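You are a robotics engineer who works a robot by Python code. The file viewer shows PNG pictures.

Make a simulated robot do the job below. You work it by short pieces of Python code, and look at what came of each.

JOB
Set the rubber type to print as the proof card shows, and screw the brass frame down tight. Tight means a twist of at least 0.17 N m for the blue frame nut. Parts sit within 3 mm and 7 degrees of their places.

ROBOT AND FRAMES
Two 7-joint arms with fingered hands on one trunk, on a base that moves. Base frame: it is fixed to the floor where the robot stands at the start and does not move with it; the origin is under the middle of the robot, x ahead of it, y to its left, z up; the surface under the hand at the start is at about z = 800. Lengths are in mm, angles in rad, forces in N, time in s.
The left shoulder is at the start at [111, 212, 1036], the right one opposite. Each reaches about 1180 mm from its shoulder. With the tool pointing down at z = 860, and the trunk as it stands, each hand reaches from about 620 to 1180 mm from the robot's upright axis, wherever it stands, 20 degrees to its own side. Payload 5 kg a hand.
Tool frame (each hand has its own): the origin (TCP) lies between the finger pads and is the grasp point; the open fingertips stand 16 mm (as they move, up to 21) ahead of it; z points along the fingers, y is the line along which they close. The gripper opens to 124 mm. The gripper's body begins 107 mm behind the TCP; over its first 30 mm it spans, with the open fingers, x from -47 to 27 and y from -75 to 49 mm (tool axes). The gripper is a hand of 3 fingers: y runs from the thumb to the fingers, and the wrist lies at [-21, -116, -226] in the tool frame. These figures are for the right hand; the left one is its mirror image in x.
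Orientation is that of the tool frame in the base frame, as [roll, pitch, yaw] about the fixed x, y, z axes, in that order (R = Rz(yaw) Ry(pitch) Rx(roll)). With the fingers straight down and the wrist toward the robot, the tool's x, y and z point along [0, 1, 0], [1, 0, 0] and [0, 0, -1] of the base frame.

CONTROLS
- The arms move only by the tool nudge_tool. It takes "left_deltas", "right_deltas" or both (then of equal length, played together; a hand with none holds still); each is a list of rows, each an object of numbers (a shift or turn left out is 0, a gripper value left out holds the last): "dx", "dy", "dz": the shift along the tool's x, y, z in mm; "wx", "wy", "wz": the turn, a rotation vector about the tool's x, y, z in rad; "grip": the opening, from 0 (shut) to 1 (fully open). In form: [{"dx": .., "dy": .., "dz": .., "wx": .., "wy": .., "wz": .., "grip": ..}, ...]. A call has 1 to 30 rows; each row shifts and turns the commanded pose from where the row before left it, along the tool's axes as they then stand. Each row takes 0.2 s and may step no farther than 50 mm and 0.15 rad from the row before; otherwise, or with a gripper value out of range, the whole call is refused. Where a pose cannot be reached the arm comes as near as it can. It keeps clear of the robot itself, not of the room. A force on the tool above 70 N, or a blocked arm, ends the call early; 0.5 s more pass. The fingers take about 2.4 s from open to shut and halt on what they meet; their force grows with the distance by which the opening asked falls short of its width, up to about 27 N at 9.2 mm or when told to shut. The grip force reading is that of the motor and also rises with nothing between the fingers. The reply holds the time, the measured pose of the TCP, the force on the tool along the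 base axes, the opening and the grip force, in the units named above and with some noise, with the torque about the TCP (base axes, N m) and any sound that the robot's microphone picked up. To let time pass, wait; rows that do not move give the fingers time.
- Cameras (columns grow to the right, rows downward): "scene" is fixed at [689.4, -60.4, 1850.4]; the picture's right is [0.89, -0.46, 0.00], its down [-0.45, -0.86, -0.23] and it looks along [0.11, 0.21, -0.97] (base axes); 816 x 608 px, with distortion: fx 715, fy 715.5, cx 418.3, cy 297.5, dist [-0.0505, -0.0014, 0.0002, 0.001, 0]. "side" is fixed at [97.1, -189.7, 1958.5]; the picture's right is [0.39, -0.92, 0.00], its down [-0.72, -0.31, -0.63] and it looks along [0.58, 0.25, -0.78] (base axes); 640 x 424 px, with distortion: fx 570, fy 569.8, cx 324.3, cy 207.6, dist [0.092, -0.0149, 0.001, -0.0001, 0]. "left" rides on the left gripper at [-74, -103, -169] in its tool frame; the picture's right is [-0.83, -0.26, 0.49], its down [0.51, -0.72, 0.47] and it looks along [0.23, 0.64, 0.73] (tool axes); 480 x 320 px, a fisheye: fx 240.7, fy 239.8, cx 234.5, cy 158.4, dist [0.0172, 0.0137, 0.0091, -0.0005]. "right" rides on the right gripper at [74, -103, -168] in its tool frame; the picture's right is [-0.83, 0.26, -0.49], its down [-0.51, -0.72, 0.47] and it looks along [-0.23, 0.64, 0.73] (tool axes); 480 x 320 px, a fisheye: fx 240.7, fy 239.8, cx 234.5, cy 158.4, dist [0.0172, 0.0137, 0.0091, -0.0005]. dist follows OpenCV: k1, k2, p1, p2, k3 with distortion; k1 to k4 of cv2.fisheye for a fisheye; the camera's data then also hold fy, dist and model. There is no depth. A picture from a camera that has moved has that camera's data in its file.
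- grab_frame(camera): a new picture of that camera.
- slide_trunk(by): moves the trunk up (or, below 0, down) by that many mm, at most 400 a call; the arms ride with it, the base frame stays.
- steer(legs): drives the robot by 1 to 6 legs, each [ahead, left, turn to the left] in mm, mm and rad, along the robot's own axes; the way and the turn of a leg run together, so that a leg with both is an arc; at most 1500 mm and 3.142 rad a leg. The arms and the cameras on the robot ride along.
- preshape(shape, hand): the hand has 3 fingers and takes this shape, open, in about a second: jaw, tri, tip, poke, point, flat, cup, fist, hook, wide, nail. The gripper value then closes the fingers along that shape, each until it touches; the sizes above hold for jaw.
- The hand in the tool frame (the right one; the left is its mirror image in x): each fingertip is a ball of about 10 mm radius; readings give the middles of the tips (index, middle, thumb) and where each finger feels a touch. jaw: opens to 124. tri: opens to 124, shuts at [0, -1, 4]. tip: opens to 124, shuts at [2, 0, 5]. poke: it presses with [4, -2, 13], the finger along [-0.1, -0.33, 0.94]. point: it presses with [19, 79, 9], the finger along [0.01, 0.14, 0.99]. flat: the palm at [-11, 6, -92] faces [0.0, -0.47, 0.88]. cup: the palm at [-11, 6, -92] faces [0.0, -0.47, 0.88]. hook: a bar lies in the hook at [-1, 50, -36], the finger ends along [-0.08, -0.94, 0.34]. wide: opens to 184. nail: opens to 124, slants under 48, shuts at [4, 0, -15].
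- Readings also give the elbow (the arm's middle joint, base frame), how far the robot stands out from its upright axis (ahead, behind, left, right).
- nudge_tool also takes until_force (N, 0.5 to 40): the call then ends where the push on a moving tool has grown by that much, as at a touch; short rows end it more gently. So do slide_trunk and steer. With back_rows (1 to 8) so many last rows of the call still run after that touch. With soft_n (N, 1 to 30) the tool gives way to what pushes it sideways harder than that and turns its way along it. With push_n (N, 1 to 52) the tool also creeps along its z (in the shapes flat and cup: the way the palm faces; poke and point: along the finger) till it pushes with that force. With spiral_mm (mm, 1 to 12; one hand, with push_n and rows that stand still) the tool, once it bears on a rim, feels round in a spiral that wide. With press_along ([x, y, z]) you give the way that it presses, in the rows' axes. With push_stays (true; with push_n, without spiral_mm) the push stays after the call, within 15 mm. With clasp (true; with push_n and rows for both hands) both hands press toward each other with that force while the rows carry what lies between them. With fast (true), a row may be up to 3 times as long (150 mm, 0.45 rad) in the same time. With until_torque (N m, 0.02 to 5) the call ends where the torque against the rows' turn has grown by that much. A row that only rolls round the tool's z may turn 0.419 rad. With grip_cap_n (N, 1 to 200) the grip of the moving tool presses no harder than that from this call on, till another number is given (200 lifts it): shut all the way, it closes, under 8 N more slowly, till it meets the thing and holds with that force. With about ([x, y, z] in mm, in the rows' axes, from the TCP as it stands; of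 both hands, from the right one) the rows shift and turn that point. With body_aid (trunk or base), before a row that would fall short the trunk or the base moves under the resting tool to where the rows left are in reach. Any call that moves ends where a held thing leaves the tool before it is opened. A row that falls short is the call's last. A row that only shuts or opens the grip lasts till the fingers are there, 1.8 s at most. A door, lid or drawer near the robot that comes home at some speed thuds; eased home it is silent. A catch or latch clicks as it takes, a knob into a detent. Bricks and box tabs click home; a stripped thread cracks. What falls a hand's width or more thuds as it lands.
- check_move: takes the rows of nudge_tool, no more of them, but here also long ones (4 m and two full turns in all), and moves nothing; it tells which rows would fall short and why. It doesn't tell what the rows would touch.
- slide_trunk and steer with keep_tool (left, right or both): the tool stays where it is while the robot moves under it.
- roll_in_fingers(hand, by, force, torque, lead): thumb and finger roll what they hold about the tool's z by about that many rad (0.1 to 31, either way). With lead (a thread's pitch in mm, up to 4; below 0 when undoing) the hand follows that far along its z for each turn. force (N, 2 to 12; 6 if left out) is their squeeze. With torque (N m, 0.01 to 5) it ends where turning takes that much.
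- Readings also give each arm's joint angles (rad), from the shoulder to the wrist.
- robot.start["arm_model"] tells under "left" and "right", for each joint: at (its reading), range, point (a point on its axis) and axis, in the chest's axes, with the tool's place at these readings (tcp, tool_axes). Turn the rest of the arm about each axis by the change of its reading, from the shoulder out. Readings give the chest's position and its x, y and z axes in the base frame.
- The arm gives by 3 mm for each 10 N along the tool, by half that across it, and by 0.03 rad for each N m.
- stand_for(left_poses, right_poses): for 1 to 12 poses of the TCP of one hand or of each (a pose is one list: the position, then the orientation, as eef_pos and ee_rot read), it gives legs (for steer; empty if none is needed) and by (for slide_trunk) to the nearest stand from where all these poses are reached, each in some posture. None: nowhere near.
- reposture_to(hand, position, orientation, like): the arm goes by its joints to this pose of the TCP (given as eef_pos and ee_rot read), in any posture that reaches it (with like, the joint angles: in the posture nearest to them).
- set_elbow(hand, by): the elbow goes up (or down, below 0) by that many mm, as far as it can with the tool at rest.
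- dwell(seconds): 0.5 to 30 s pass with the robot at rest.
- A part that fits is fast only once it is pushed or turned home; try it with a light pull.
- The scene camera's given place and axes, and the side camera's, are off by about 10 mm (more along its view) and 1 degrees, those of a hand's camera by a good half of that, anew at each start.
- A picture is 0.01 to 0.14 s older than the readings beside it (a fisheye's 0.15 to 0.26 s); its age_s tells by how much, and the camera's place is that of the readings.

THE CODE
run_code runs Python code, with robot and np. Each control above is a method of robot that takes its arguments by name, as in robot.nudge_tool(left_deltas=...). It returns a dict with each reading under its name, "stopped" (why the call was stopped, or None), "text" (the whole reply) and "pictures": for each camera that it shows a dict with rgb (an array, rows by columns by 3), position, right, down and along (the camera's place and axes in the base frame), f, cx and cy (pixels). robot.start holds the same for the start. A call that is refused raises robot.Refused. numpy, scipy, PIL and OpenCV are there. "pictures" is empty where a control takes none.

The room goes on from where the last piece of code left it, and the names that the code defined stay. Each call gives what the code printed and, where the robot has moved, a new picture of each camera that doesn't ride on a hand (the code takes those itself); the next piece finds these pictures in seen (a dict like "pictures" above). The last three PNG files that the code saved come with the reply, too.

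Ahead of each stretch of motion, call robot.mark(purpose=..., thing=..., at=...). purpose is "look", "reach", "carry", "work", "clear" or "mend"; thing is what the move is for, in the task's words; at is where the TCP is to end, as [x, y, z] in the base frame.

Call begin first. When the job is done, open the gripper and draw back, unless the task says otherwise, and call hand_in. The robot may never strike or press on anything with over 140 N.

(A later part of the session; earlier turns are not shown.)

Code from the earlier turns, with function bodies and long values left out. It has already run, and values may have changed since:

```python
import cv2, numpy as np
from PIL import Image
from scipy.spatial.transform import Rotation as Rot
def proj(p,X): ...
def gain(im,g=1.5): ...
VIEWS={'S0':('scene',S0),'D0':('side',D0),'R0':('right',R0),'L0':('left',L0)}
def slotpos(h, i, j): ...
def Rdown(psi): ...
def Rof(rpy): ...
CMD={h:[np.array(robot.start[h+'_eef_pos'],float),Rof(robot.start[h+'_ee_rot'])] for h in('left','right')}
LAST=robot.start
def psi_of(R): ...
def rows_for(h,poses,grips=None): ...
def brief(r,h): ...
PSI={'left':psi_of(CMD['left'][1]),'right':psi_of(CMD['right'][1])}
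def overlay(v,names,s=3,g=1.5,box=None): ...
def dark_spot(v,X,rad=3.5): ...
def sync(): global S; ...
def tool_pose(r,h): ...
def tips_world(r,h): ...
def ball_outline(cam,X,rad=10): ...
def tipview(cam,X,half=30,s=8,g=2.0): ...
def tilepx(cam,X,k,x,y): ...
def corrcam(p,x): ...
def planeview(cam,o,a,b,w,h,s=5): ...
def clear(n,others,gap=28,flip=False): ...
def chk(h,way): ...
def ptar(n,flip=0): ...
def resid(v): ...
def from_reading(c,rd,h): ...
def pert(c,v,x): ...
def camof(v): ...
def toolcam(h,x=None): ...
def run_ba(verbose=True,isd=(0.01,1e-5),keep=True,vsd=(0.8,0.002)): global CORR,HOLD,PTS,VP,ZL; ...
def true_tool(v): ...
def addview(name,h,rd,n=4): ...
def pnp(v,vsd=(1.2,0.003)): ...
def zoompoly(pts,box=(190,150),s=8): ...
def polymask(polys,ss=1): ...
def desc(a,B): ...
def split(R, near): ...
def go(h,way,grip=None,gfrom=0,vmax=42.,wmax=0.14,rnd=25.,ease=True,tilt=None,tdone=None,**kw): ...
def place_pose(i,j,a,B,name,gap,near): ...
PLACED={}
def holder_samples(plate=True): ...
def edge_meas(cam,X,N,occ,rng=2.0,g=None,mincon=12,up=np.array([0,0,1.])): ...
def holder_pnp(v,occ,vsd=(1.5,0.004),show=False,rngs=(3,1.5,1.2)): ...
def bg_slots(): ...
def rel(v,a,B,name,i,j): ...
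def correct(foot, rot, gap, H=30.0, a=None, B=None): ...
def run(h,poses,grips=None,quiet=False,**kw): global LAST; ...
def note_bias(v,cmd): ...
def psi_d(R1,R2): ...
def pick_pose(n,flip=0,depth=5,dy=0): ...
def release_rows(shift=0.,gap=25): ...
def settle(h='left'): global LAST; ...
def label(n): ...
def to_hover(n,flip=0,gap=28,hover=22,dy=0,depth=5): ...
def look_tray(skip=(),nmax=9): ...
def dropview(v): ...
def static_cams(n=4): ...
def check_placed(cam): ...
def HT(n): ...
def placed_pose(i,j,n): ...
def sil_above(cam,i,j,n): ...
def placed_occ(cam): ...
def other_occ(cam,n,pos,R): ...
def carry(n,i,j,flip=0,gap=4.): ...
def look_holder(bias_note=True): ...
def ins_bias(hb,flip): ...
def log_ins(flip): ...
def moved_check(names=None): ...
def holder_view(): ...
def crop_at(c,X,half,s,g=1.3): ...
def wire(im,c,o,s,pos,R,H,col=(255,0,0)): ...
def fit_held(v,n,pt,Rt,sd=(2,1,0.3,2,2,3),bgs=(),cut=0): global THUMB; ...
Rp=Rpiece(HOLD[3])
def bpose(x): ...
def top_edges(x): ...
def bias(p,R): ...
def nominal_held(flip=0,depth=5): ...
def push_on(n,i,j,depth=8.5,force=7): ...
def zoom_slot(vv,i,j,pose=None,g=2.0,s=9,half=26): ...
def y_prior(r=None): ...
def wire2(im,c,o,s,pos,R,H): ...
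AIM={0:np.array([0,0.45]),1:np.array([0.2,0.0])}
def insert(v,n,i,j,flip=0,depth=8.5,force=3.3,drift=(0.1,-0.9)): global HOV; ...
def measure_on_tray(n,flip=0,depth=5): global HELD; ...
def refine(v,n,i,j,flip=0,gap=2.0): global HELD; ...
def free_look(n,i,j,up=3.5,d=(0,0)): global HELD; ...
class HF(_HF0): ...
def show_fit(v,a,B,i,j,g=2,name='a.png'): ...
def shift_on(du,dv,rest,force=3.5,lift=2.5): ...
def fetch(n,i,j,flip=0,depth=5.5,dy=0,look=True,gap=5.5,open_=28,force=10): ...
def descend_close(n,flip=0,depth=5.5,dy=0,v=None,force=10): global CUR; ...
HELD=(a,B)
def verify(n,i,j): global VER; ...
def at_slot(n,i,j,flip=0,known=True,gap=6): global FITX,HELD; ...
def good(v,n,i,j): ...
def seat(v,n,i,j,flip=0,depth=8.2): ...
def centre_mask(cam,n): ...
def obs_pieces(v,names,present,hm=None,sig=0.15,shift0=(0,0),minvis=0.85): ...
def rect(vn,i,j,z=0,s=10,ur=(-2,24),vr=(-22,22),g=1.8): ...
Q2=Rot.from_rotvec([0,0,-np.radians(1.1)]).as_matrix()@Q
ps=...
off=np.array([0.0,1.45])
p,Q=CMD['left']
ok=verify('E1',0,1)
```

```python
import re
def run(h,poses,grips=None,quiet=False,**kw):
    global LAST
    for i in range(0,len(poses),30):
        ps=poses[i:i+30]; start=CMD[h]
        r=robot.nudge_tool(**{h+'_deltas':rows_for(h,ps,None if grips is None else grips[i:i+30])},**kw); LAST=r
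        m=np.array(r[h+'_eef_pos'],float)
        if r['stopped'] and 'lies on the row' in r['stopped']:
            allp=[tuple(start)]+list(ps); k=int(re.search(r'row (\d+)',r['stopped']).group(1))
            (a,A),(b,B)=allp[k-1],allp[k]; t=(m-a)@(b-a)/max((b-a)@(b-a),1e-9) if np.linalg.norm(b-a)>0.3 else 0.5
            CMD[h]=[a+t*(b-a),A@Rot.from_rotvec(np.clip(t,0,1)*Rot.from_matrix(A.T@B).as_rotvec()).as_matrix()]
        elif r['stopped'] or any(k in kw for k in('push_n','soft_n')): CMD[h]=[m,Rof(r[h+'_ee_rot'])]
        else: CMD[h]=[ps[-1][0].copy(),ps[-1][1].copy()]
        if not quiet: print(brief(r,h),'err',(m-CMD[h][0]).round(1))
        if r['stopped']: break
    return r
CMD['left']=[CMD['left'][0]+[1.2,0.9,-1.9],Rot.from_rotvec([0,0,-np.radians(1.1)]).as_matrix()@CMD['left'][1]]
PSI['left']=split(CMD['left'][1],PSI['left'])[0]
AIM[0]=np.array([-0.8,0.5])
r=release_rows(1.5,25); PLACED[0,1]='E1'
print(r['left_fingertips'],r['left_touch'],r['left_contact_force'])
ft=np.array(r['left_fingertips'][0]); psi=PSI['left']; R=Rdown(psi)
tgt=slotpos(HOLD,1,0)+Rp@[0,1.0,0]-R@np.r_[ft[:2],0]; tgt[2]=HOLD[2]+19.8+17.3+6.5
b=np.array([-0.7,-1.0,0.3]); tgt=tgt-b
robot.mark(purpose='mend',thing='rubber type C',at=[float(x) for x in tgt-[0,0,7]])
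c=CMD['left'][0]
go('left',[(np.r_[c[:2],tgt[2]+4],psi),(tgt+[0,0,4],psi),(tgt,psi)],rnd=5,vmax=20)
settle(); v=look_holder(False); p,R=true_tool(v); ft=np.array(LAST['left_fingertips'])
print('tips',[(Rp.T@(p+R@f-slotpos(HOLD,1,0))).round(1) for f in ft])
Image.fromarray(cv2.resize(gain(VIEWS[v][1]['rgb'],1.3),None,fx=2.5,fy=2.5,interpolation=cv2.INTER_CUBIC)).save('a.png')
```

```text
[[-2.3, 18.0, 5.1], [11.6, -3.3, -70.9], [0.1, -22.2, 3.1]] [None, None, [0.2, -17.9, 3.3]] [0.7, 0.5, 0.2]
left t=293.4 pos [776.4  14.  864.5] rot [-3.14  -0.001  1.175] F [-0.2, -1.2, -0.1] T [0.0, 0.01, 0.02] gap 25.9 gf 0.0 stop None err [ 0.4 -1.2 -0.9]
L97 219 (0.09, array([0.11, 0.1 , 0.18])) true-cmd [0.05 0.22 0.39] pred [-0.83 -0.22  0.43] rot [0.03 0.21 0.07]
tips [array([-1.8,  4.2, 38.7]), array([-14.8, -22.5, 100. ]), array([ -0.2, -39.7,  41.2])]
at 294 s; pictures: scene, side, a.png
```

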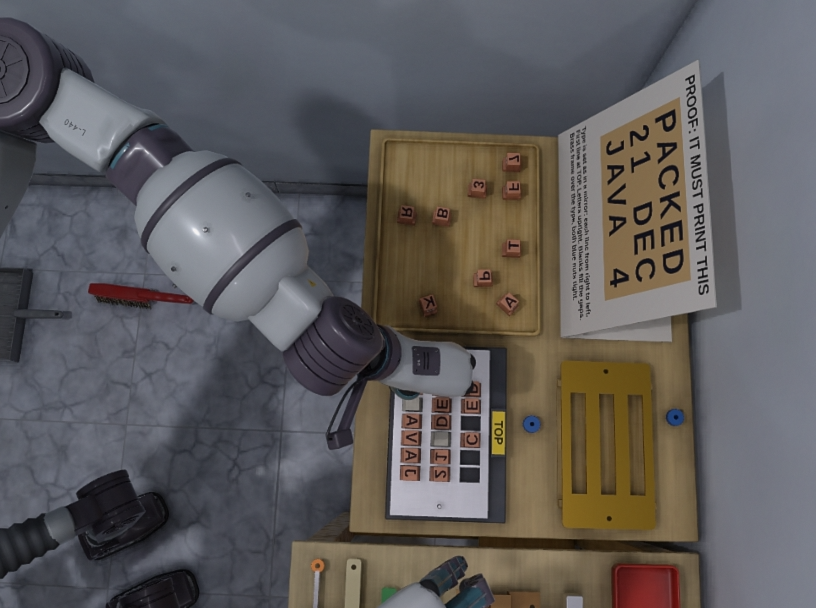

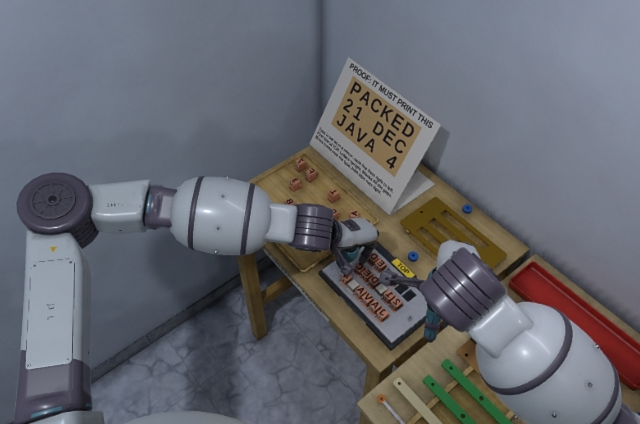

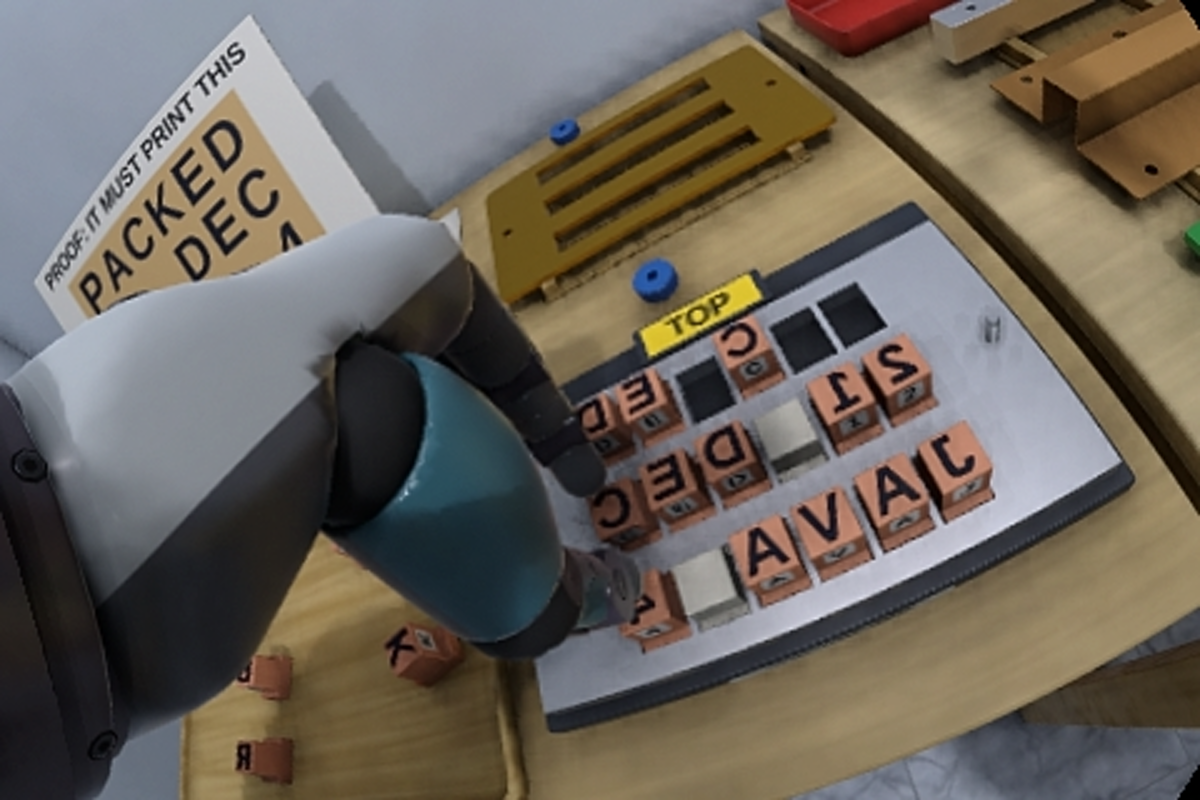

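```python
p,Q=CMD['left']
seq=[(1.0,-1.4,-2),(1.4,-2.2,-3.8),(1.4,-1.8,-4.8),(1.4,-0.8,-5.6),(1.4,0.3,-6.4),(1.4,1.0,-7.2),(1.4,1.0,-8.0),(1.4,1.0,-8.8)]
r=run('left',[(p+Rp@np.array(s),Q) for s in seq],until_force=6); print(r['left_touch']); settle(); print(LAST['left_contact_force'],LAST['left_touch'])
v=look_holder(False); p,R=true_tool(v); ft=np.array(LAST['left_fingertips'])
print('tips',[(Rp.T@(p+R@f-slotpos(HOLD,1,0))).round(1) for f in ft])
Image.fromarray(np.hstack([crop_at(camof(k),slotpos(HOLD,1,0)+Rp@[15,0,15],36,8,1.8)[0] for k in ('L97',v)])).save('a.png')
```

```text
left t=295.6 pos [776.   13.3 858.5] rot [-3.138 -0.001  1.175] F [-0.1, 0.4, 5.4] T [0.02, 0.13, 0.03] gap 22.9 gf 0.0 stop None err [-0.3 -0.2  1.9]
[None, None, [-4.2, -26.4, 16.1]]
[1.0, -0.3, 2.2] [None, None, [-5.0, -27.5, 16.2]]
L98 214 (0.09, array([0.1 , 0.09, 0.17])) true-cmd [-0.49 -0.98  2.84] pred [-0.83 -0.22  0.44] rot [0.04 0.26 0.05]
tips [array([ 0.4,  6.1, 32. ]), array([-12.1, -21.4,  93.6]), array([  3. , -38.2,  34.3])]
at 296 s; pictures: scene, side, a.png
```

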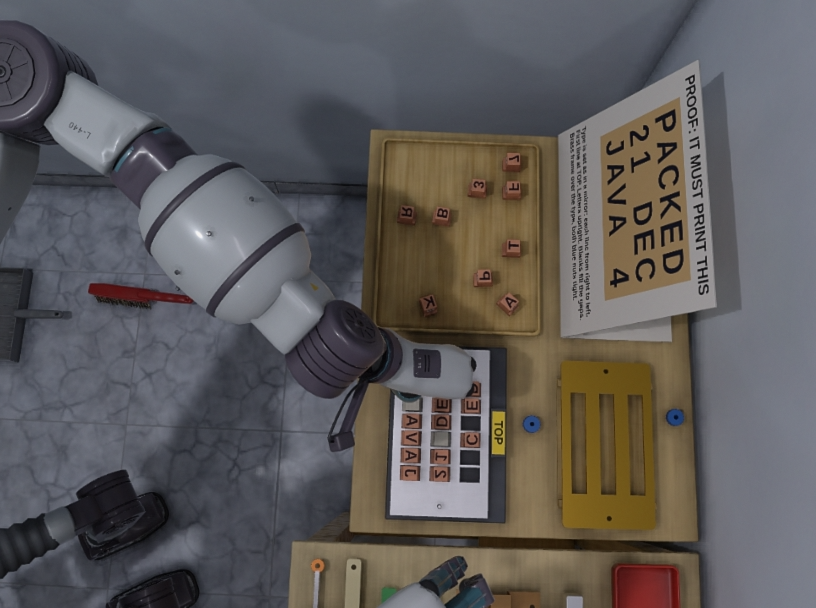

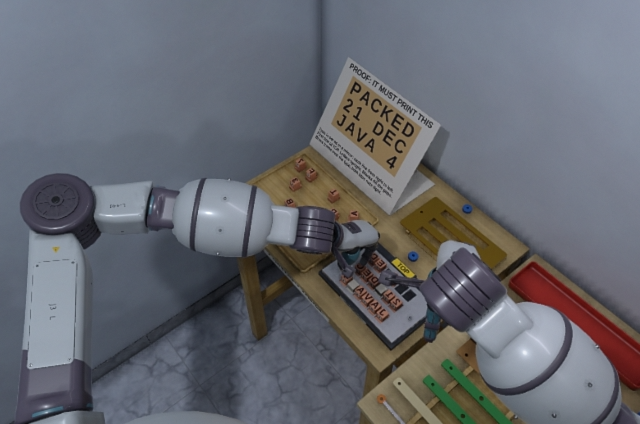

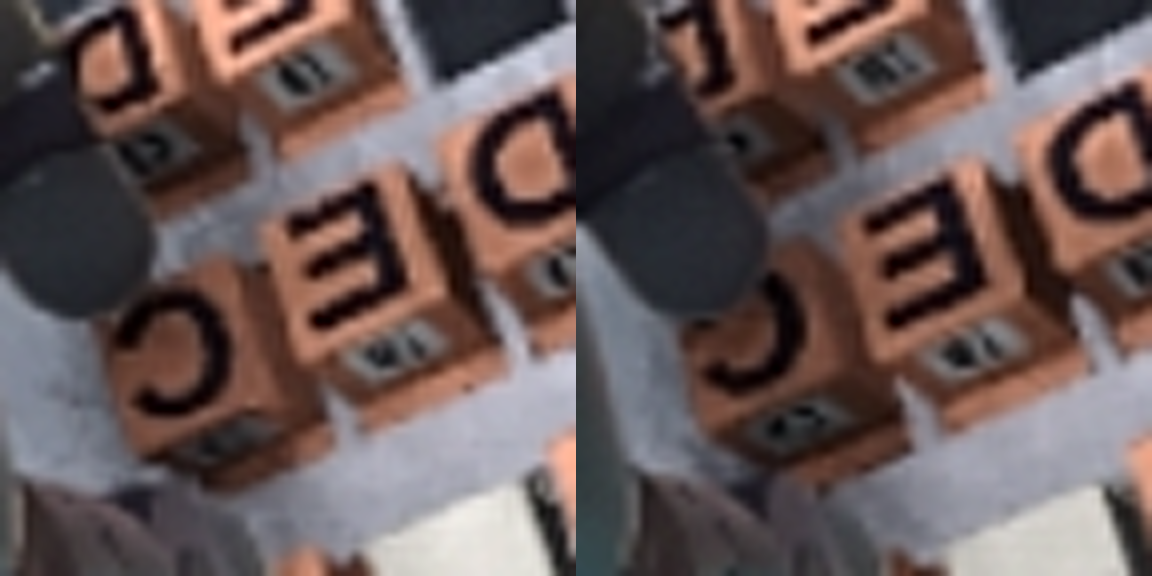

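```python
def topview(c,z=19.8,s=6,g=1.5,ur=(-80,80),vr=(-60,60)):
    us=np.arange(ur[0],ur[1],1/s); vs=np.arange(vr[1],vr[0],-1/s)
    U,V=np.meshgrid(us,vs); P=np.array(HOLD[:3])+np.stack([U,V,np.full_like(U,z)],-1).reshape(-1,3)@Rp.T
    q=proj(c,P).reshape(*U.shape,2).astype(np.float32)
    im=gain(cv2.remap(c['rgb'],q[...,0],q[...,1],cv2.INTER_CUBIC),g).copy()
    for i in range(3):
        for j in range(6):
            u,vv=(j-2.5)*24,(1-i)*42
            cv2.rectangle(im,(int((u-10-ur[0])*s),int((vr[1]-vv-10)*s)),(int((u+10-ur[0])*s),int((vr[1]-vv+10)*s)),(0,255,0),1)
    return im
Image.fromarray(np.hstack([topview(camof(k),ur=(-80,20)) for k in('L97','L98')])).save('a.png')
```

```text
at 296 s; pictures: a.png
```

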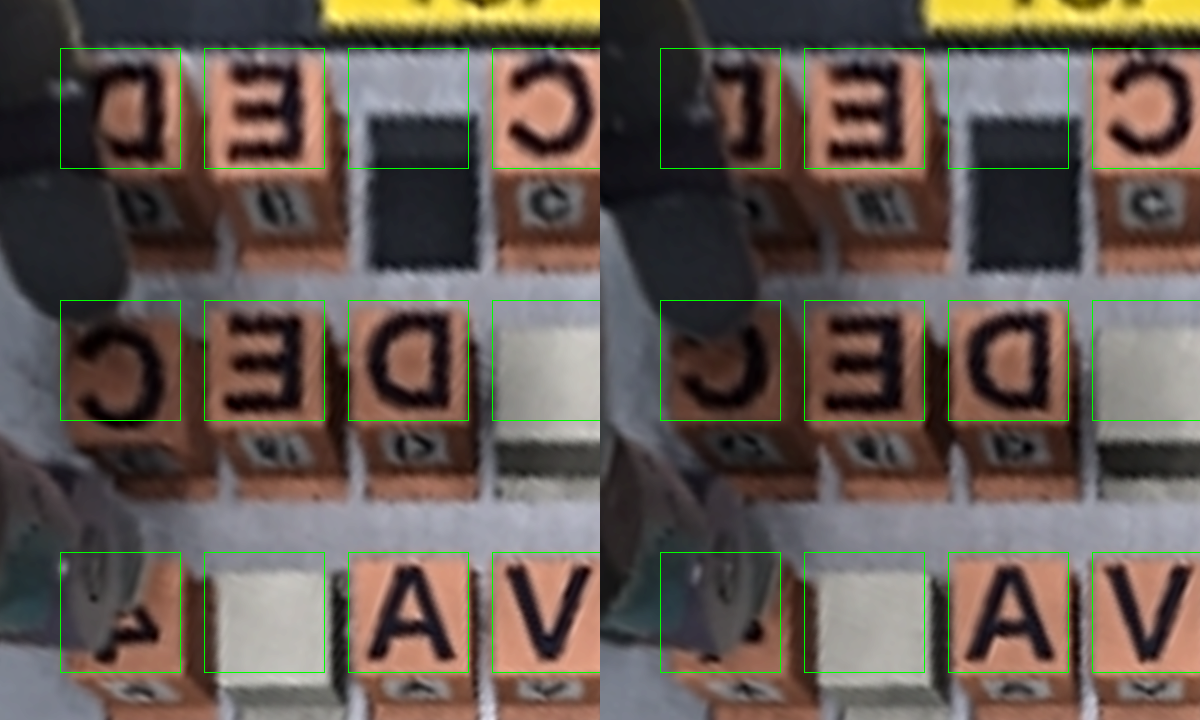

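```python
v=fetch('K',0,2,depth=5.2,dy=0,gap=5)
print(good(v,'K',0,2))
```

```text
left t=300.1 pos [826.  126.8 853.7] rot [-3.14  -0.003  3.062] F [0.3, -0.5, -0.3] T [0.01, -0.03, 0.01] gap 26.2 gf 0.0 stop None err [-0.8 -1.9 -1.4]
elbow [[-266. -386. 1178.]]
L99 pnp (8, np.float64(0.40006622877406295)) true-cmd [-0.17 -4.29 -0.17] pred [-0.77 -3.51  0.52] rot [0.29 0.34 0.09]
left t=303.4 pos [826.2 128.1 831.5] rot [-3.14  -0.003  3.06 ] F [-0.5, 0.3, -0.1] T [0.0, 0.01, 0.0] gap 13.5 gf 10.3 stop None err [-0.1 -1.3 -0.2]
[[-2.9, 15.5, 6.3], [12.7, -5.0, -62.9], [-0.1, -19.2, 3.5]] [[-2.2, 9.6, 5.9], None, [-0.1, -10.7, 3.3]]
L100 pnp (8, np.float64(0.42824869447055014)) true-cmd [-0.29 -2.38 -0.44] pred [-0.47 -3.9   0.18] rot [0.13 0.14 0.04]
before top [-1.16 -0.57 -1.89] foot [-1.24 -0.63 28.11] rot [ 0.1 -0.2  3.5] 
now top [-0.75  0.15 -1.87] foot [-0.39  0.18 28.13] rot [-0.   0.7  4.6] e 5.3 yprior 0.050000000000000266
left t=307.5 pos [806.2 -56.5 855.5] rot [-3.14   0.014  1.167] F [-0.3, 0.1, 0.4] T [0.0, -0.01, -0.01] gap 13.6 gf 10.6 stop None err [ 0.1 -1.6  0.9]
L101 183 (0.1, array([0.14, 0.07, 0.09])) true-cmd [-0.25 -0.77  1.37] pred [-0.87 -0.79  0.57] rot [-0.01 -0.07  0.01]
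top [-0.84 -0.3  -1.54] foot [-0.52  0.47 28.45] rot [-1.4  0.7  4.5] [-0.09  0.08  0.13 -1.41 -0.07 -0.13  0.43  0.31] e 6.7 [[-2.1, 15.2, 5.2], [13.5, -4.6, -71.3], [-0.6, -20.4, 3.6]] [[-1.9, 9.3, 4.6], None, [-1.1, -10.6, 3.5]]
foot [-0.205  0.88   5.474] [1.471 0.067 0.158]
True
at 308 s; pictures: scene, side, hv.png, t.png, a.png
```

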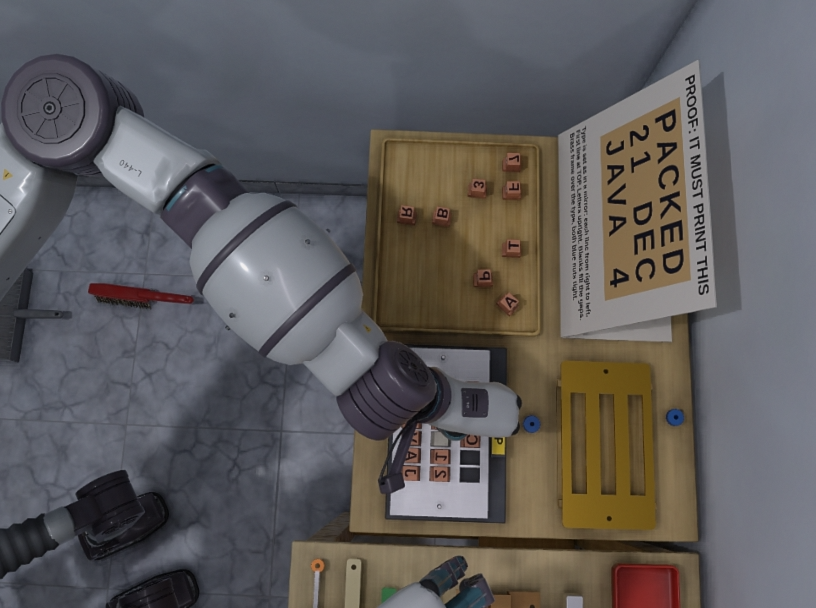

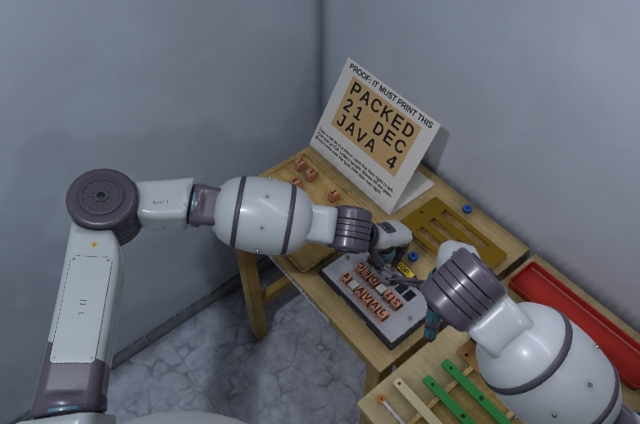

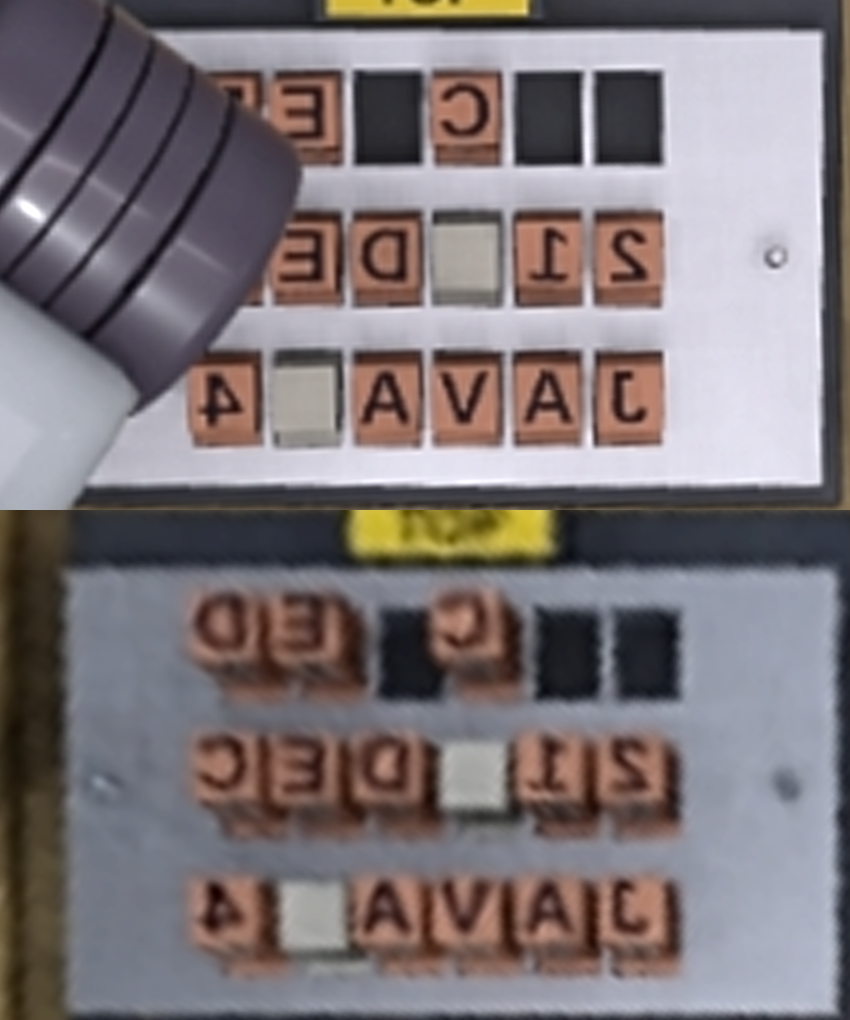

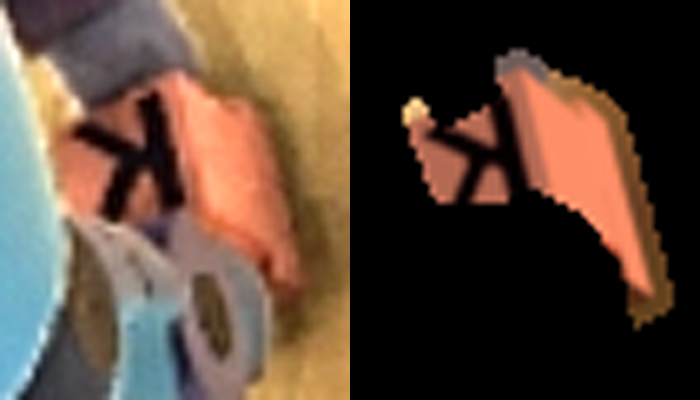

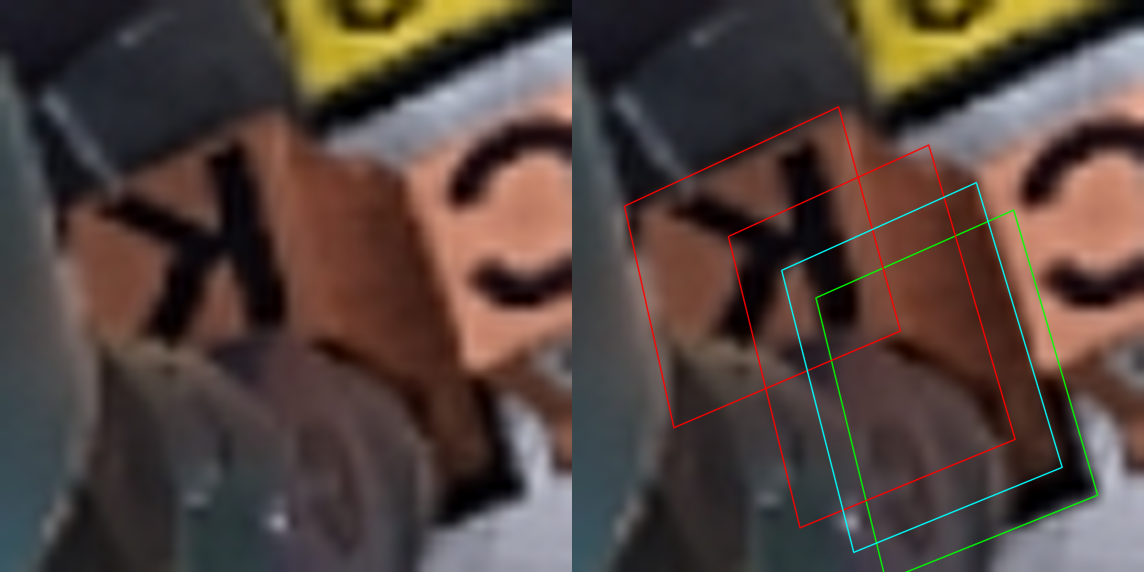

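```python
AIM[0]=np.array([-0.6,0.45])
def seat2(v,n,i,j,depth=7.6):
    hb=(true_tool(v)[0]-CMD['left'][0])[:2]
    pred=0.5*(hb+[0.5,-0.3])+0.5*np.array([-0.6,-1.3])
    r=insert(v,n,i,j,0,depth=depth,drift=pred-hb,force=5.5)
    if not r['stopped']: settle()
    ok=verify(n,i,j); print('seated',ok,'hb',hb.round(2),'pred',pred.round(2),LAST['left_fingertips'])
    Image.fromarray(np.hstack([rect(v,i,j),rect(VER[0],i,j)])).save('a.png'); return ok
ok=seat2(v,'K',0,2)
```

```text
left t=310.1 pos [806.4 -54.4 841.7] rot [-3.121  0.012  1.169] F [2.1, -1.4, 1.0] T [-0.01, -0.05, 0.01] gap 13.0 gf 9.7 stop None err [ 0.1 -0.3 -0.4]
L102 188 (0.1, array([0.11, 0.06, 0.09])) true-cmd [-0.77  0.1   0.46] pred [-0.77 -0.79  0.69] rot [-0.01 -0.04  0.09]
in hand [-1.1  0.8  0.5 -0.7  0.8 -0.7] e 6.4 foot [-1.5 -0.7 -8. ] [-0.9  0.5 -8.5] [1.  0.9 0.9] F [-0.1  2.4  0.4]
seated True hb [-0.25 -0.77] pred [-0.17 -1.19] [[-3.4, 15.7, 6.2], [13.8, -2.7, -71.1], [-0.8, -18.7, 3.6]]
at 311 s; pictures: scene, side, v.png, a.png
```

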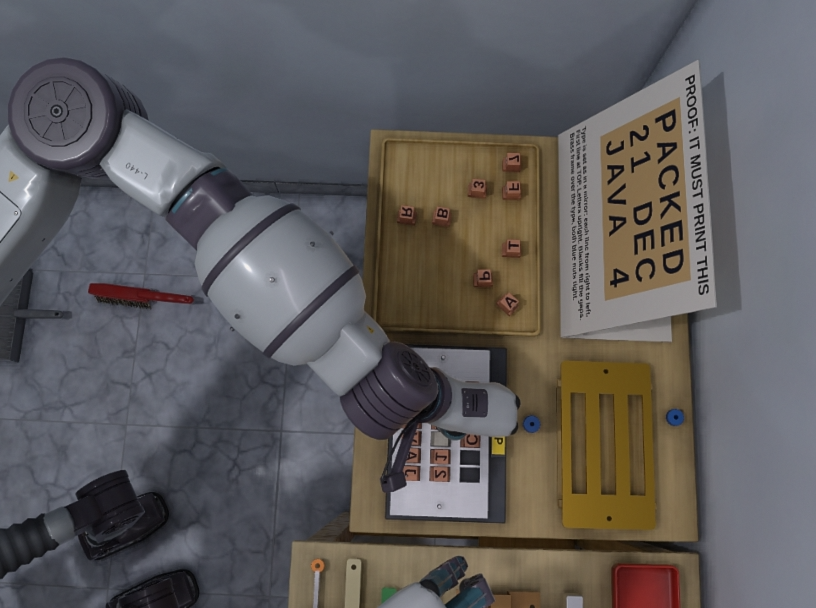

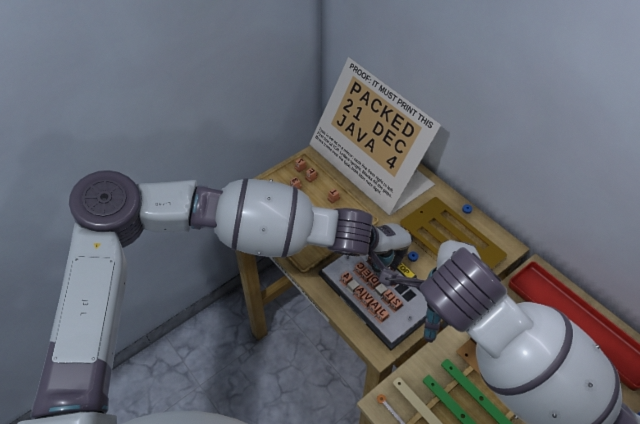

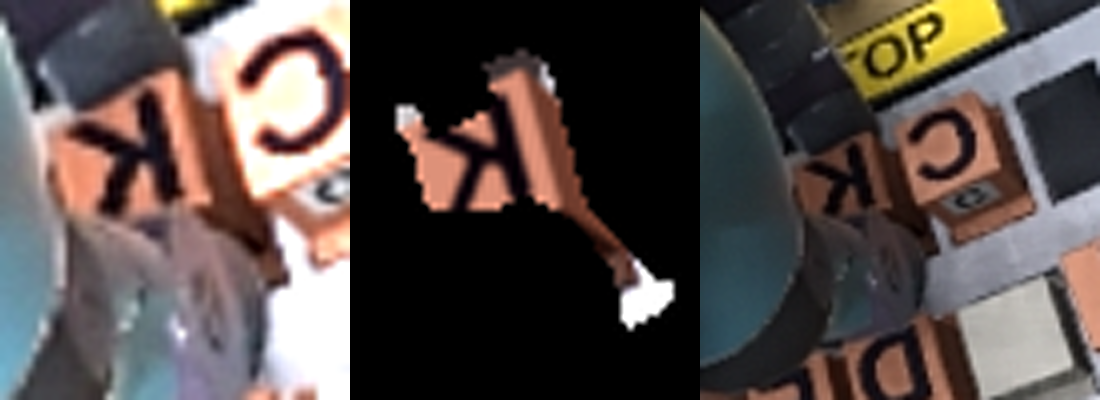

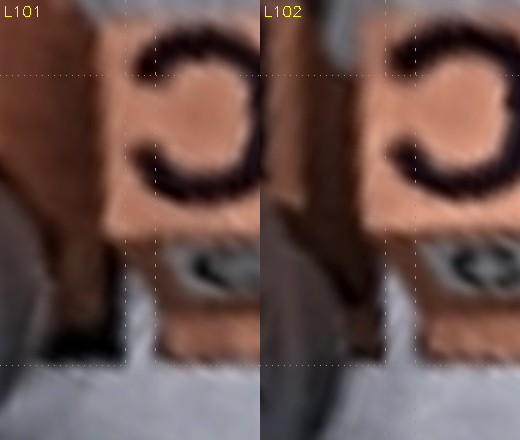

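```python
release_rows(2.7,24); PLACED[0,2]='K'
v=fetch('P',0,5,depth=5.7,dy=0,gap=5)
print(good(v,'P',0,5))
```

```text
left t=314.0 pos [920.  125.9 854.6] rot [-3.141  0.005  1.212] F [-0.3, 0.1, 0.3] T [0.0, -0.01, 0.03] gap 28.3 gf 0.0 stop None err [ 1.1 -3.9 -0.5]
elbow [[-346. -479. 1122.]]
L103 pnp (3, np.float64(0.0853826035350117)) true-cmd [-1.06 -3.67  2.76] pred [-0.35 -1.03 -0.12] rot [-0.32  0.23  0.33]
left t=317.1 pos [919.7 130.  829.8] rot [-3.141  0.005  1.212] F [-0.2, 0.1, 0.7] T [0.03, -0.01, -0.02] gap 17.1 gf 9.8 stop None err [ 0.2 -1.7 -0.5]
[[-1.8, 16.3, 5.4], [13.5, -3.6, -58.8], [-0.3, -18.7, 2.9]] [[-1.9, 10.2, 4.8], None, [-1.2, -10.7, 2.7]]
L104 pnp (3, np.float64(0.3785589287305117)) true-cmd [ 0.6  -2.11  0.07] pred [-0.55 -1.72  0.63] rot [ 0.07  0.08 -0.09]
before top [-2.34  0.12 -2.76] foot [-2.35  0.17 27.24] rot [-0.1 -0.   3.4] 
now top [-1.48  0.83 -2.75] foot [-1.58  0.37 27.25] rot [ 0.9 -0.2  4.9] e 4.6 yprior 0.7000000000000006
left t=319.9 pos [ 770.3 -119.6  851.7] rot [ 3.128 -0.003  1.167] F [0.6, 0.2, -0.4] T [-0.01, 0.02, 0.01] gap 16.6 gf 10.0 stop None err [-2.4 -1.7 -1.7]
L105 90 (0.15, array([0.34, 0.16, 0.45])) true-cmd [-1.22 -1.3  -1.58] pred [-1.19 -0.59  0.9 ] rot [ 0.21 -0.06 -0.23]
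top [-1.6   1.41 -2.45] foot [-1.21  1.53 27.54] rot [-0.2  0.8  5.9] [-0.13  0.17  0.1  -1.08  0.95  1.06  0.14  0.5 ] e 7.2 [[-3.0, 17.0, 5.1], [11.9, -3.2, -70.5], [-0.1, -18.2, 2.9]] [[-3.0, 9.7, 5.6], None, [-0.9, -9.7, 3.0]]
foot [0.075 1.42  2.235] [ 0.943  1.263 -1.279]
True
at 320 s; pictures: scene, side, hv.png, t.png, a.png
```

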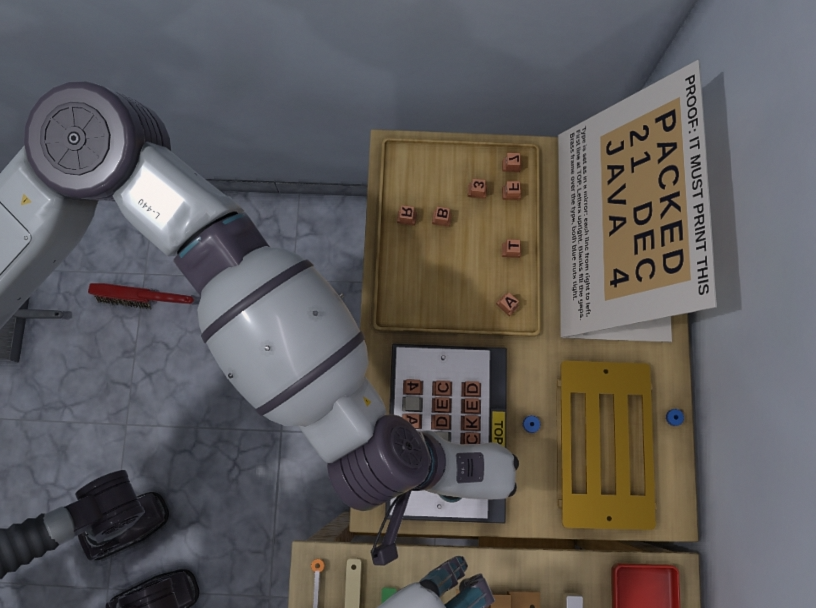

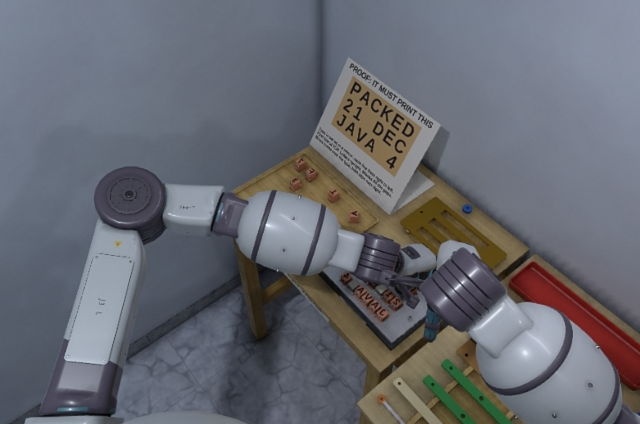

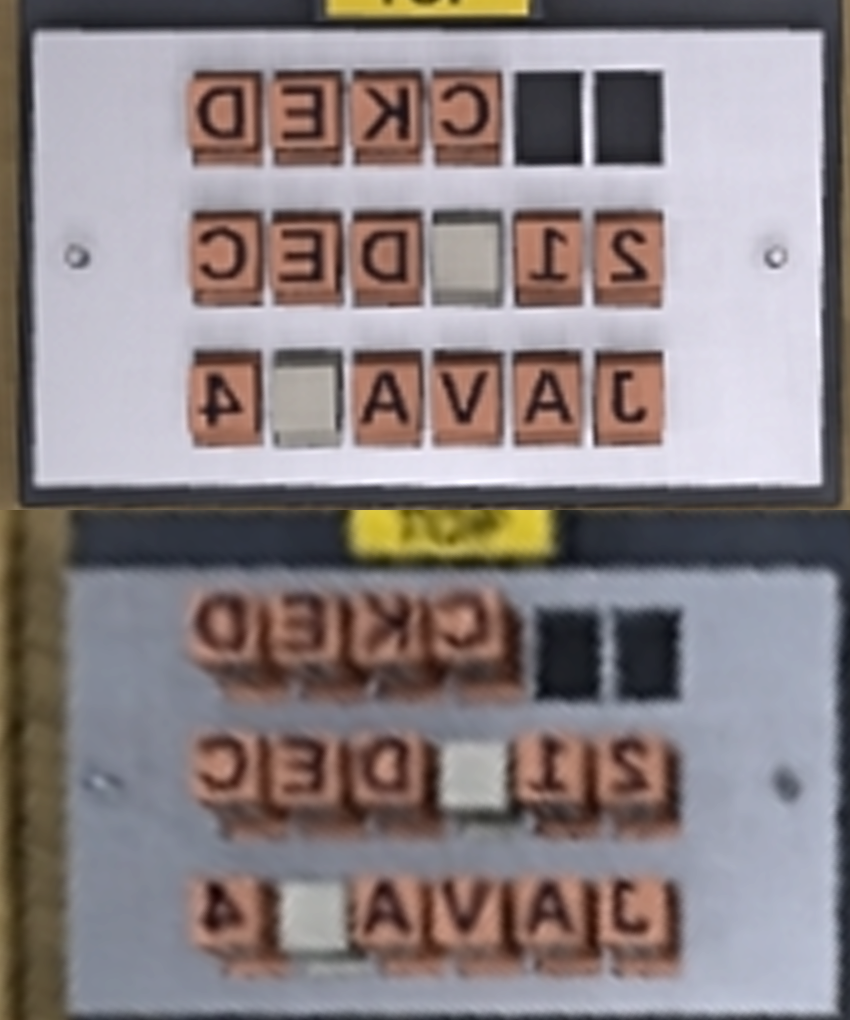

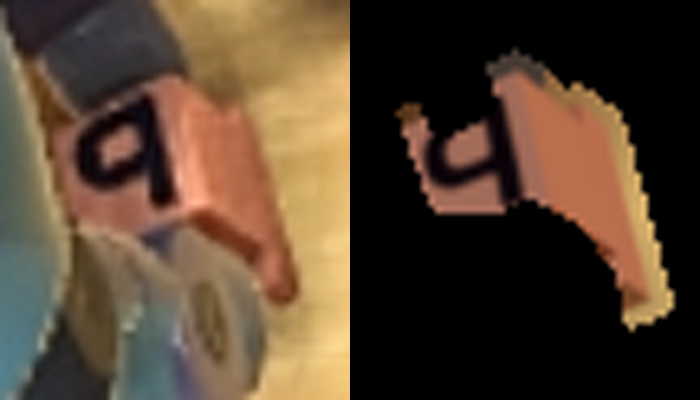

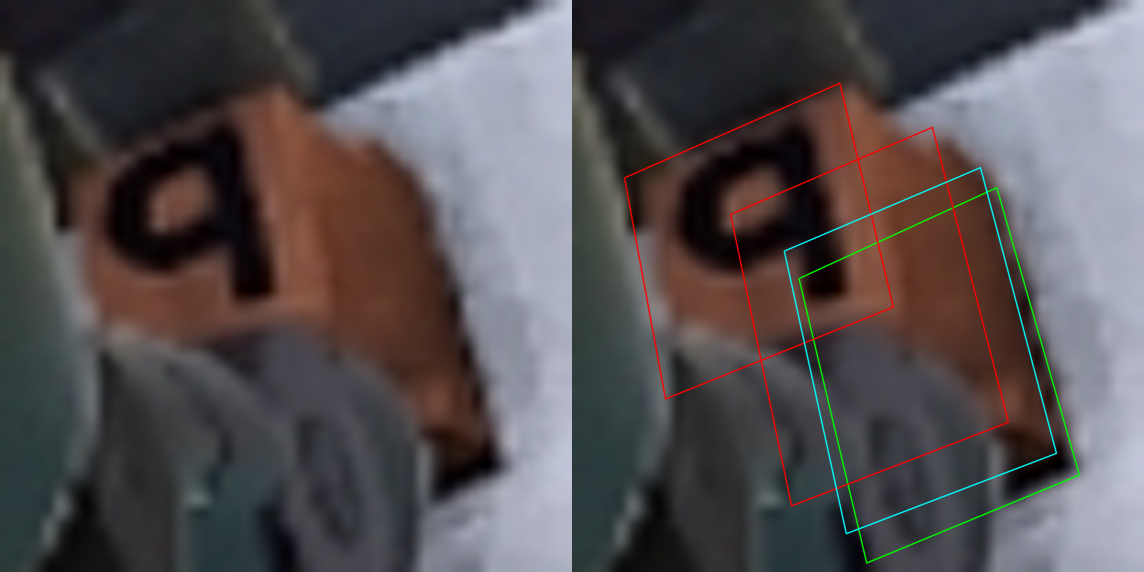

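```python
a,B=HELD
B2=Rot.from_rotvec(np.radians([0.5,-0.45,-0.7])).as_matrix()@B
HELD=(a+[0.05,-0.25,0],B2); print(desc(*HELD),rel(v,*HELD,'P',0,5))
AIM[0]=np.array([-0.85,0.65])
ok=seat2(v,'P',0,5,depth=7.2)
```

```text
top [-1.55  1.16 -2.45] foot [-1.39  1.01 27.55] rot [0.3 0.3 5.2] (array([0.302, 0.922, 2.224]), array([ 0.484,  0.765, -0.583]))
left t=322.6 pos [ 772.9 -116.7  842.3] rot [3.136 0.003 1.175] F [2.8, -1.4, 0.6] T [-0.03, 0.0, -0.04] gap 14.3 gf 9.7 stop None err [ 0.2 -0.2 -0.8]
L106 92 (0.13, array([0.31, 0.14, 0.41])) true-cmd [-1.07 -0.35 -0.21] pred [-1.2  -0.75  0.34] rot [ 0.31 -0.   -0.21]
in hand [-0.7  0.8  0.9 -2.9  2.   0.4] e 7.7 foot [-1.7 -0.3 -6.8] [-2.2  2.1 -7.6] [ 2.8  2.5 -0.5] F [-0.6  1.2  1. ]
seated True hb [-1.22 -1.3 ] pred [-0.66 -1.45] [[-3.0, 17.0, 5.1], [12.3, -2.9, -70.6], [-2.3, -17.7, 3.7]]
at 323 s; pictures: scene, side, v.png, a.png
```

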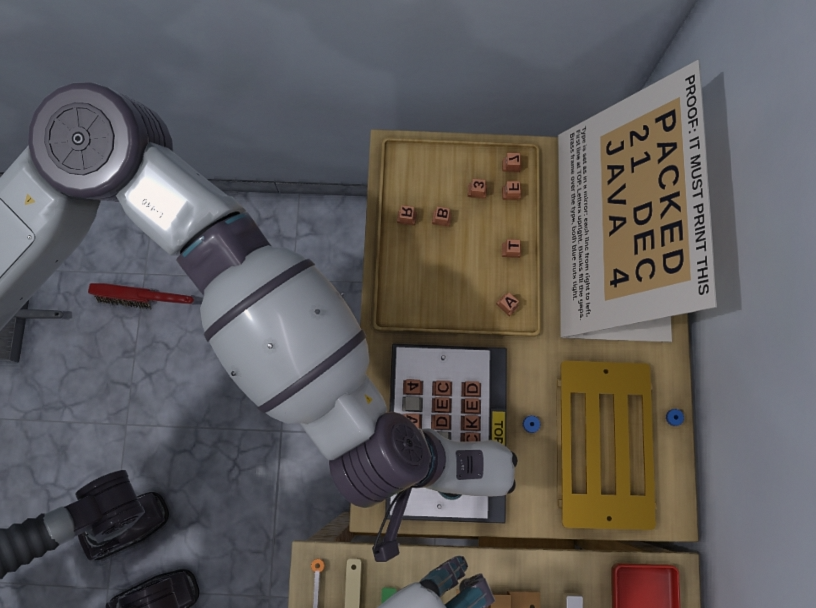

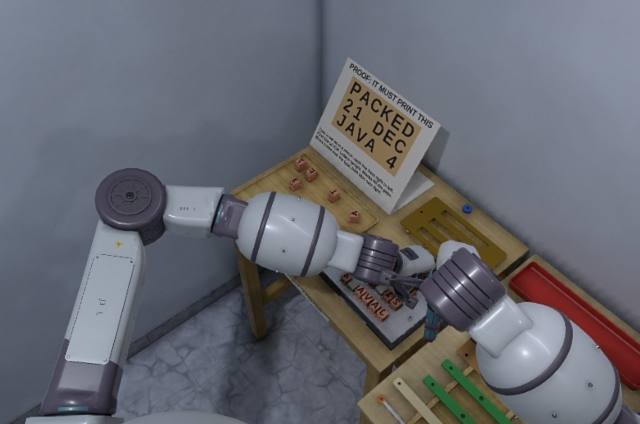

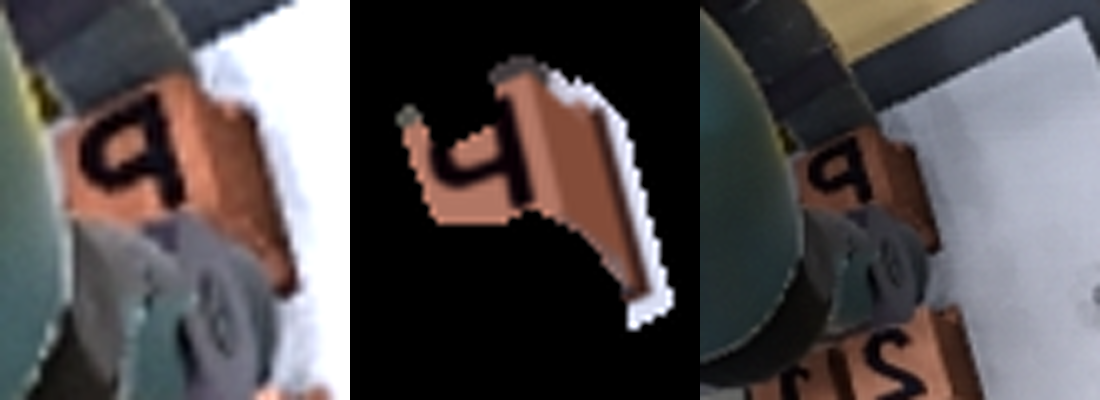

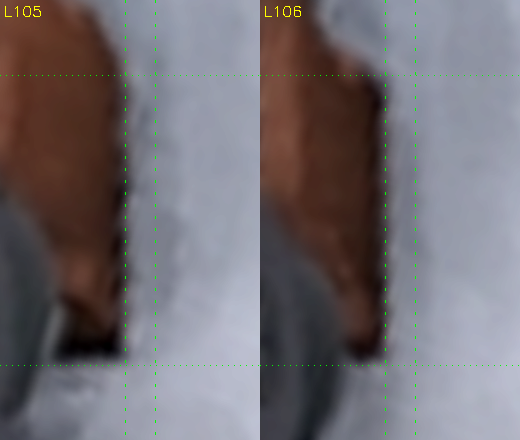

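```python
release_rows(2.7,24); PLACED[0,5]='P'
v=fetch('A1',0,4,depth=5.3,dy=0,gap=5.5)
print(good(v,'A1',0,4))
```

```text
left t=328.8 pos [933.4  78.7 855.7] rot [ 3.138 -0.005 -2.712] F [0.0, 0.1, 0.7] T [0.01, 0.0, 0.02] gap 26.2 gf 0.1 stop None err [-1.6 -0.2  0.6]
elbow [[-124. -269. 1112.]]
L107 pnp (6, np.float64(0.46045088456446404)) true-cmd [-2.03 -1.61 -0.67] pred [-0.27 -3.8   0.08] rot [ 0.17  0.48 -0.21]
left t=332.1 pos [936.1  75.4 830.6] rot [ 3.138 -0.005 -2.712] F [-1.0, -0.2, 0.2] T [-0.05, 0.03, 0.01] gap 15.2 gf 10.2 stop None err [-0.3 -1.8 -1.1]
[[-2.5, 16.1, 4.4], [11.9, -5.4, -62.2], [-0.5, -18.9, 2.9]] [[-2.4, 8.5, 4.9], None, [-1.3, -11.3, 2.8]]
L108 pnp (6, np.float64(0.4652460317697099)) true-cmd [-2.41 -1.79 -1.17] pred [-1.03 -2.84 -0.24] rot [ 0.5   0.31 -0.22]
before top [-1.55  0.7  -2.57] foot [-1.59  0.39 27.43] rot [ 0.6 -0.1  3.3] 
now top [-1.47  0.22 -2.52] foot [-0.96 -0.22 27.47] rot [0.9 0.9 4.8] e 5.5 yprior 0.5000000000000013
left t=337.0 pos [784.4 -98.4 854.9] rot [3.129 0.02  1.17 ] F [0.2, -0.4, -0.5] T [0.0, 0.03, 0.01] gap 15.3 gf 9.9 stop None err [ 0.2 -1.7  0.2]
L109 98 (0.11, array([0.14, 0.09, 0.12])) true-cmd [-0.69 -1.38  0.92] pred [-1.07 -0.78  0.38] rot [-0.09  0.06 -0.06]
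top [-1.56  0.17 -2.03] foot [-1.43 -0.14 27.97] rot [0.6 0.2 5.1] [-0.1  -0.05  0.29 -0.24 -0.73  0.31  0.31 -0.07] e 7.2 [[-2.5, 16.1, 4.4], [12.2, -2.7, -70.5], [-0.5, -18.9, 2.9]] [[-2.3, 9.7, 5.5], None, [-1.5, -11.0, 3.4]]
foot [0.884 0.746 5.558] [ 0.289 -0.806 -0.375]
True
at 338 s; pictures: scene, side, hv.png, t.png, a.png
```

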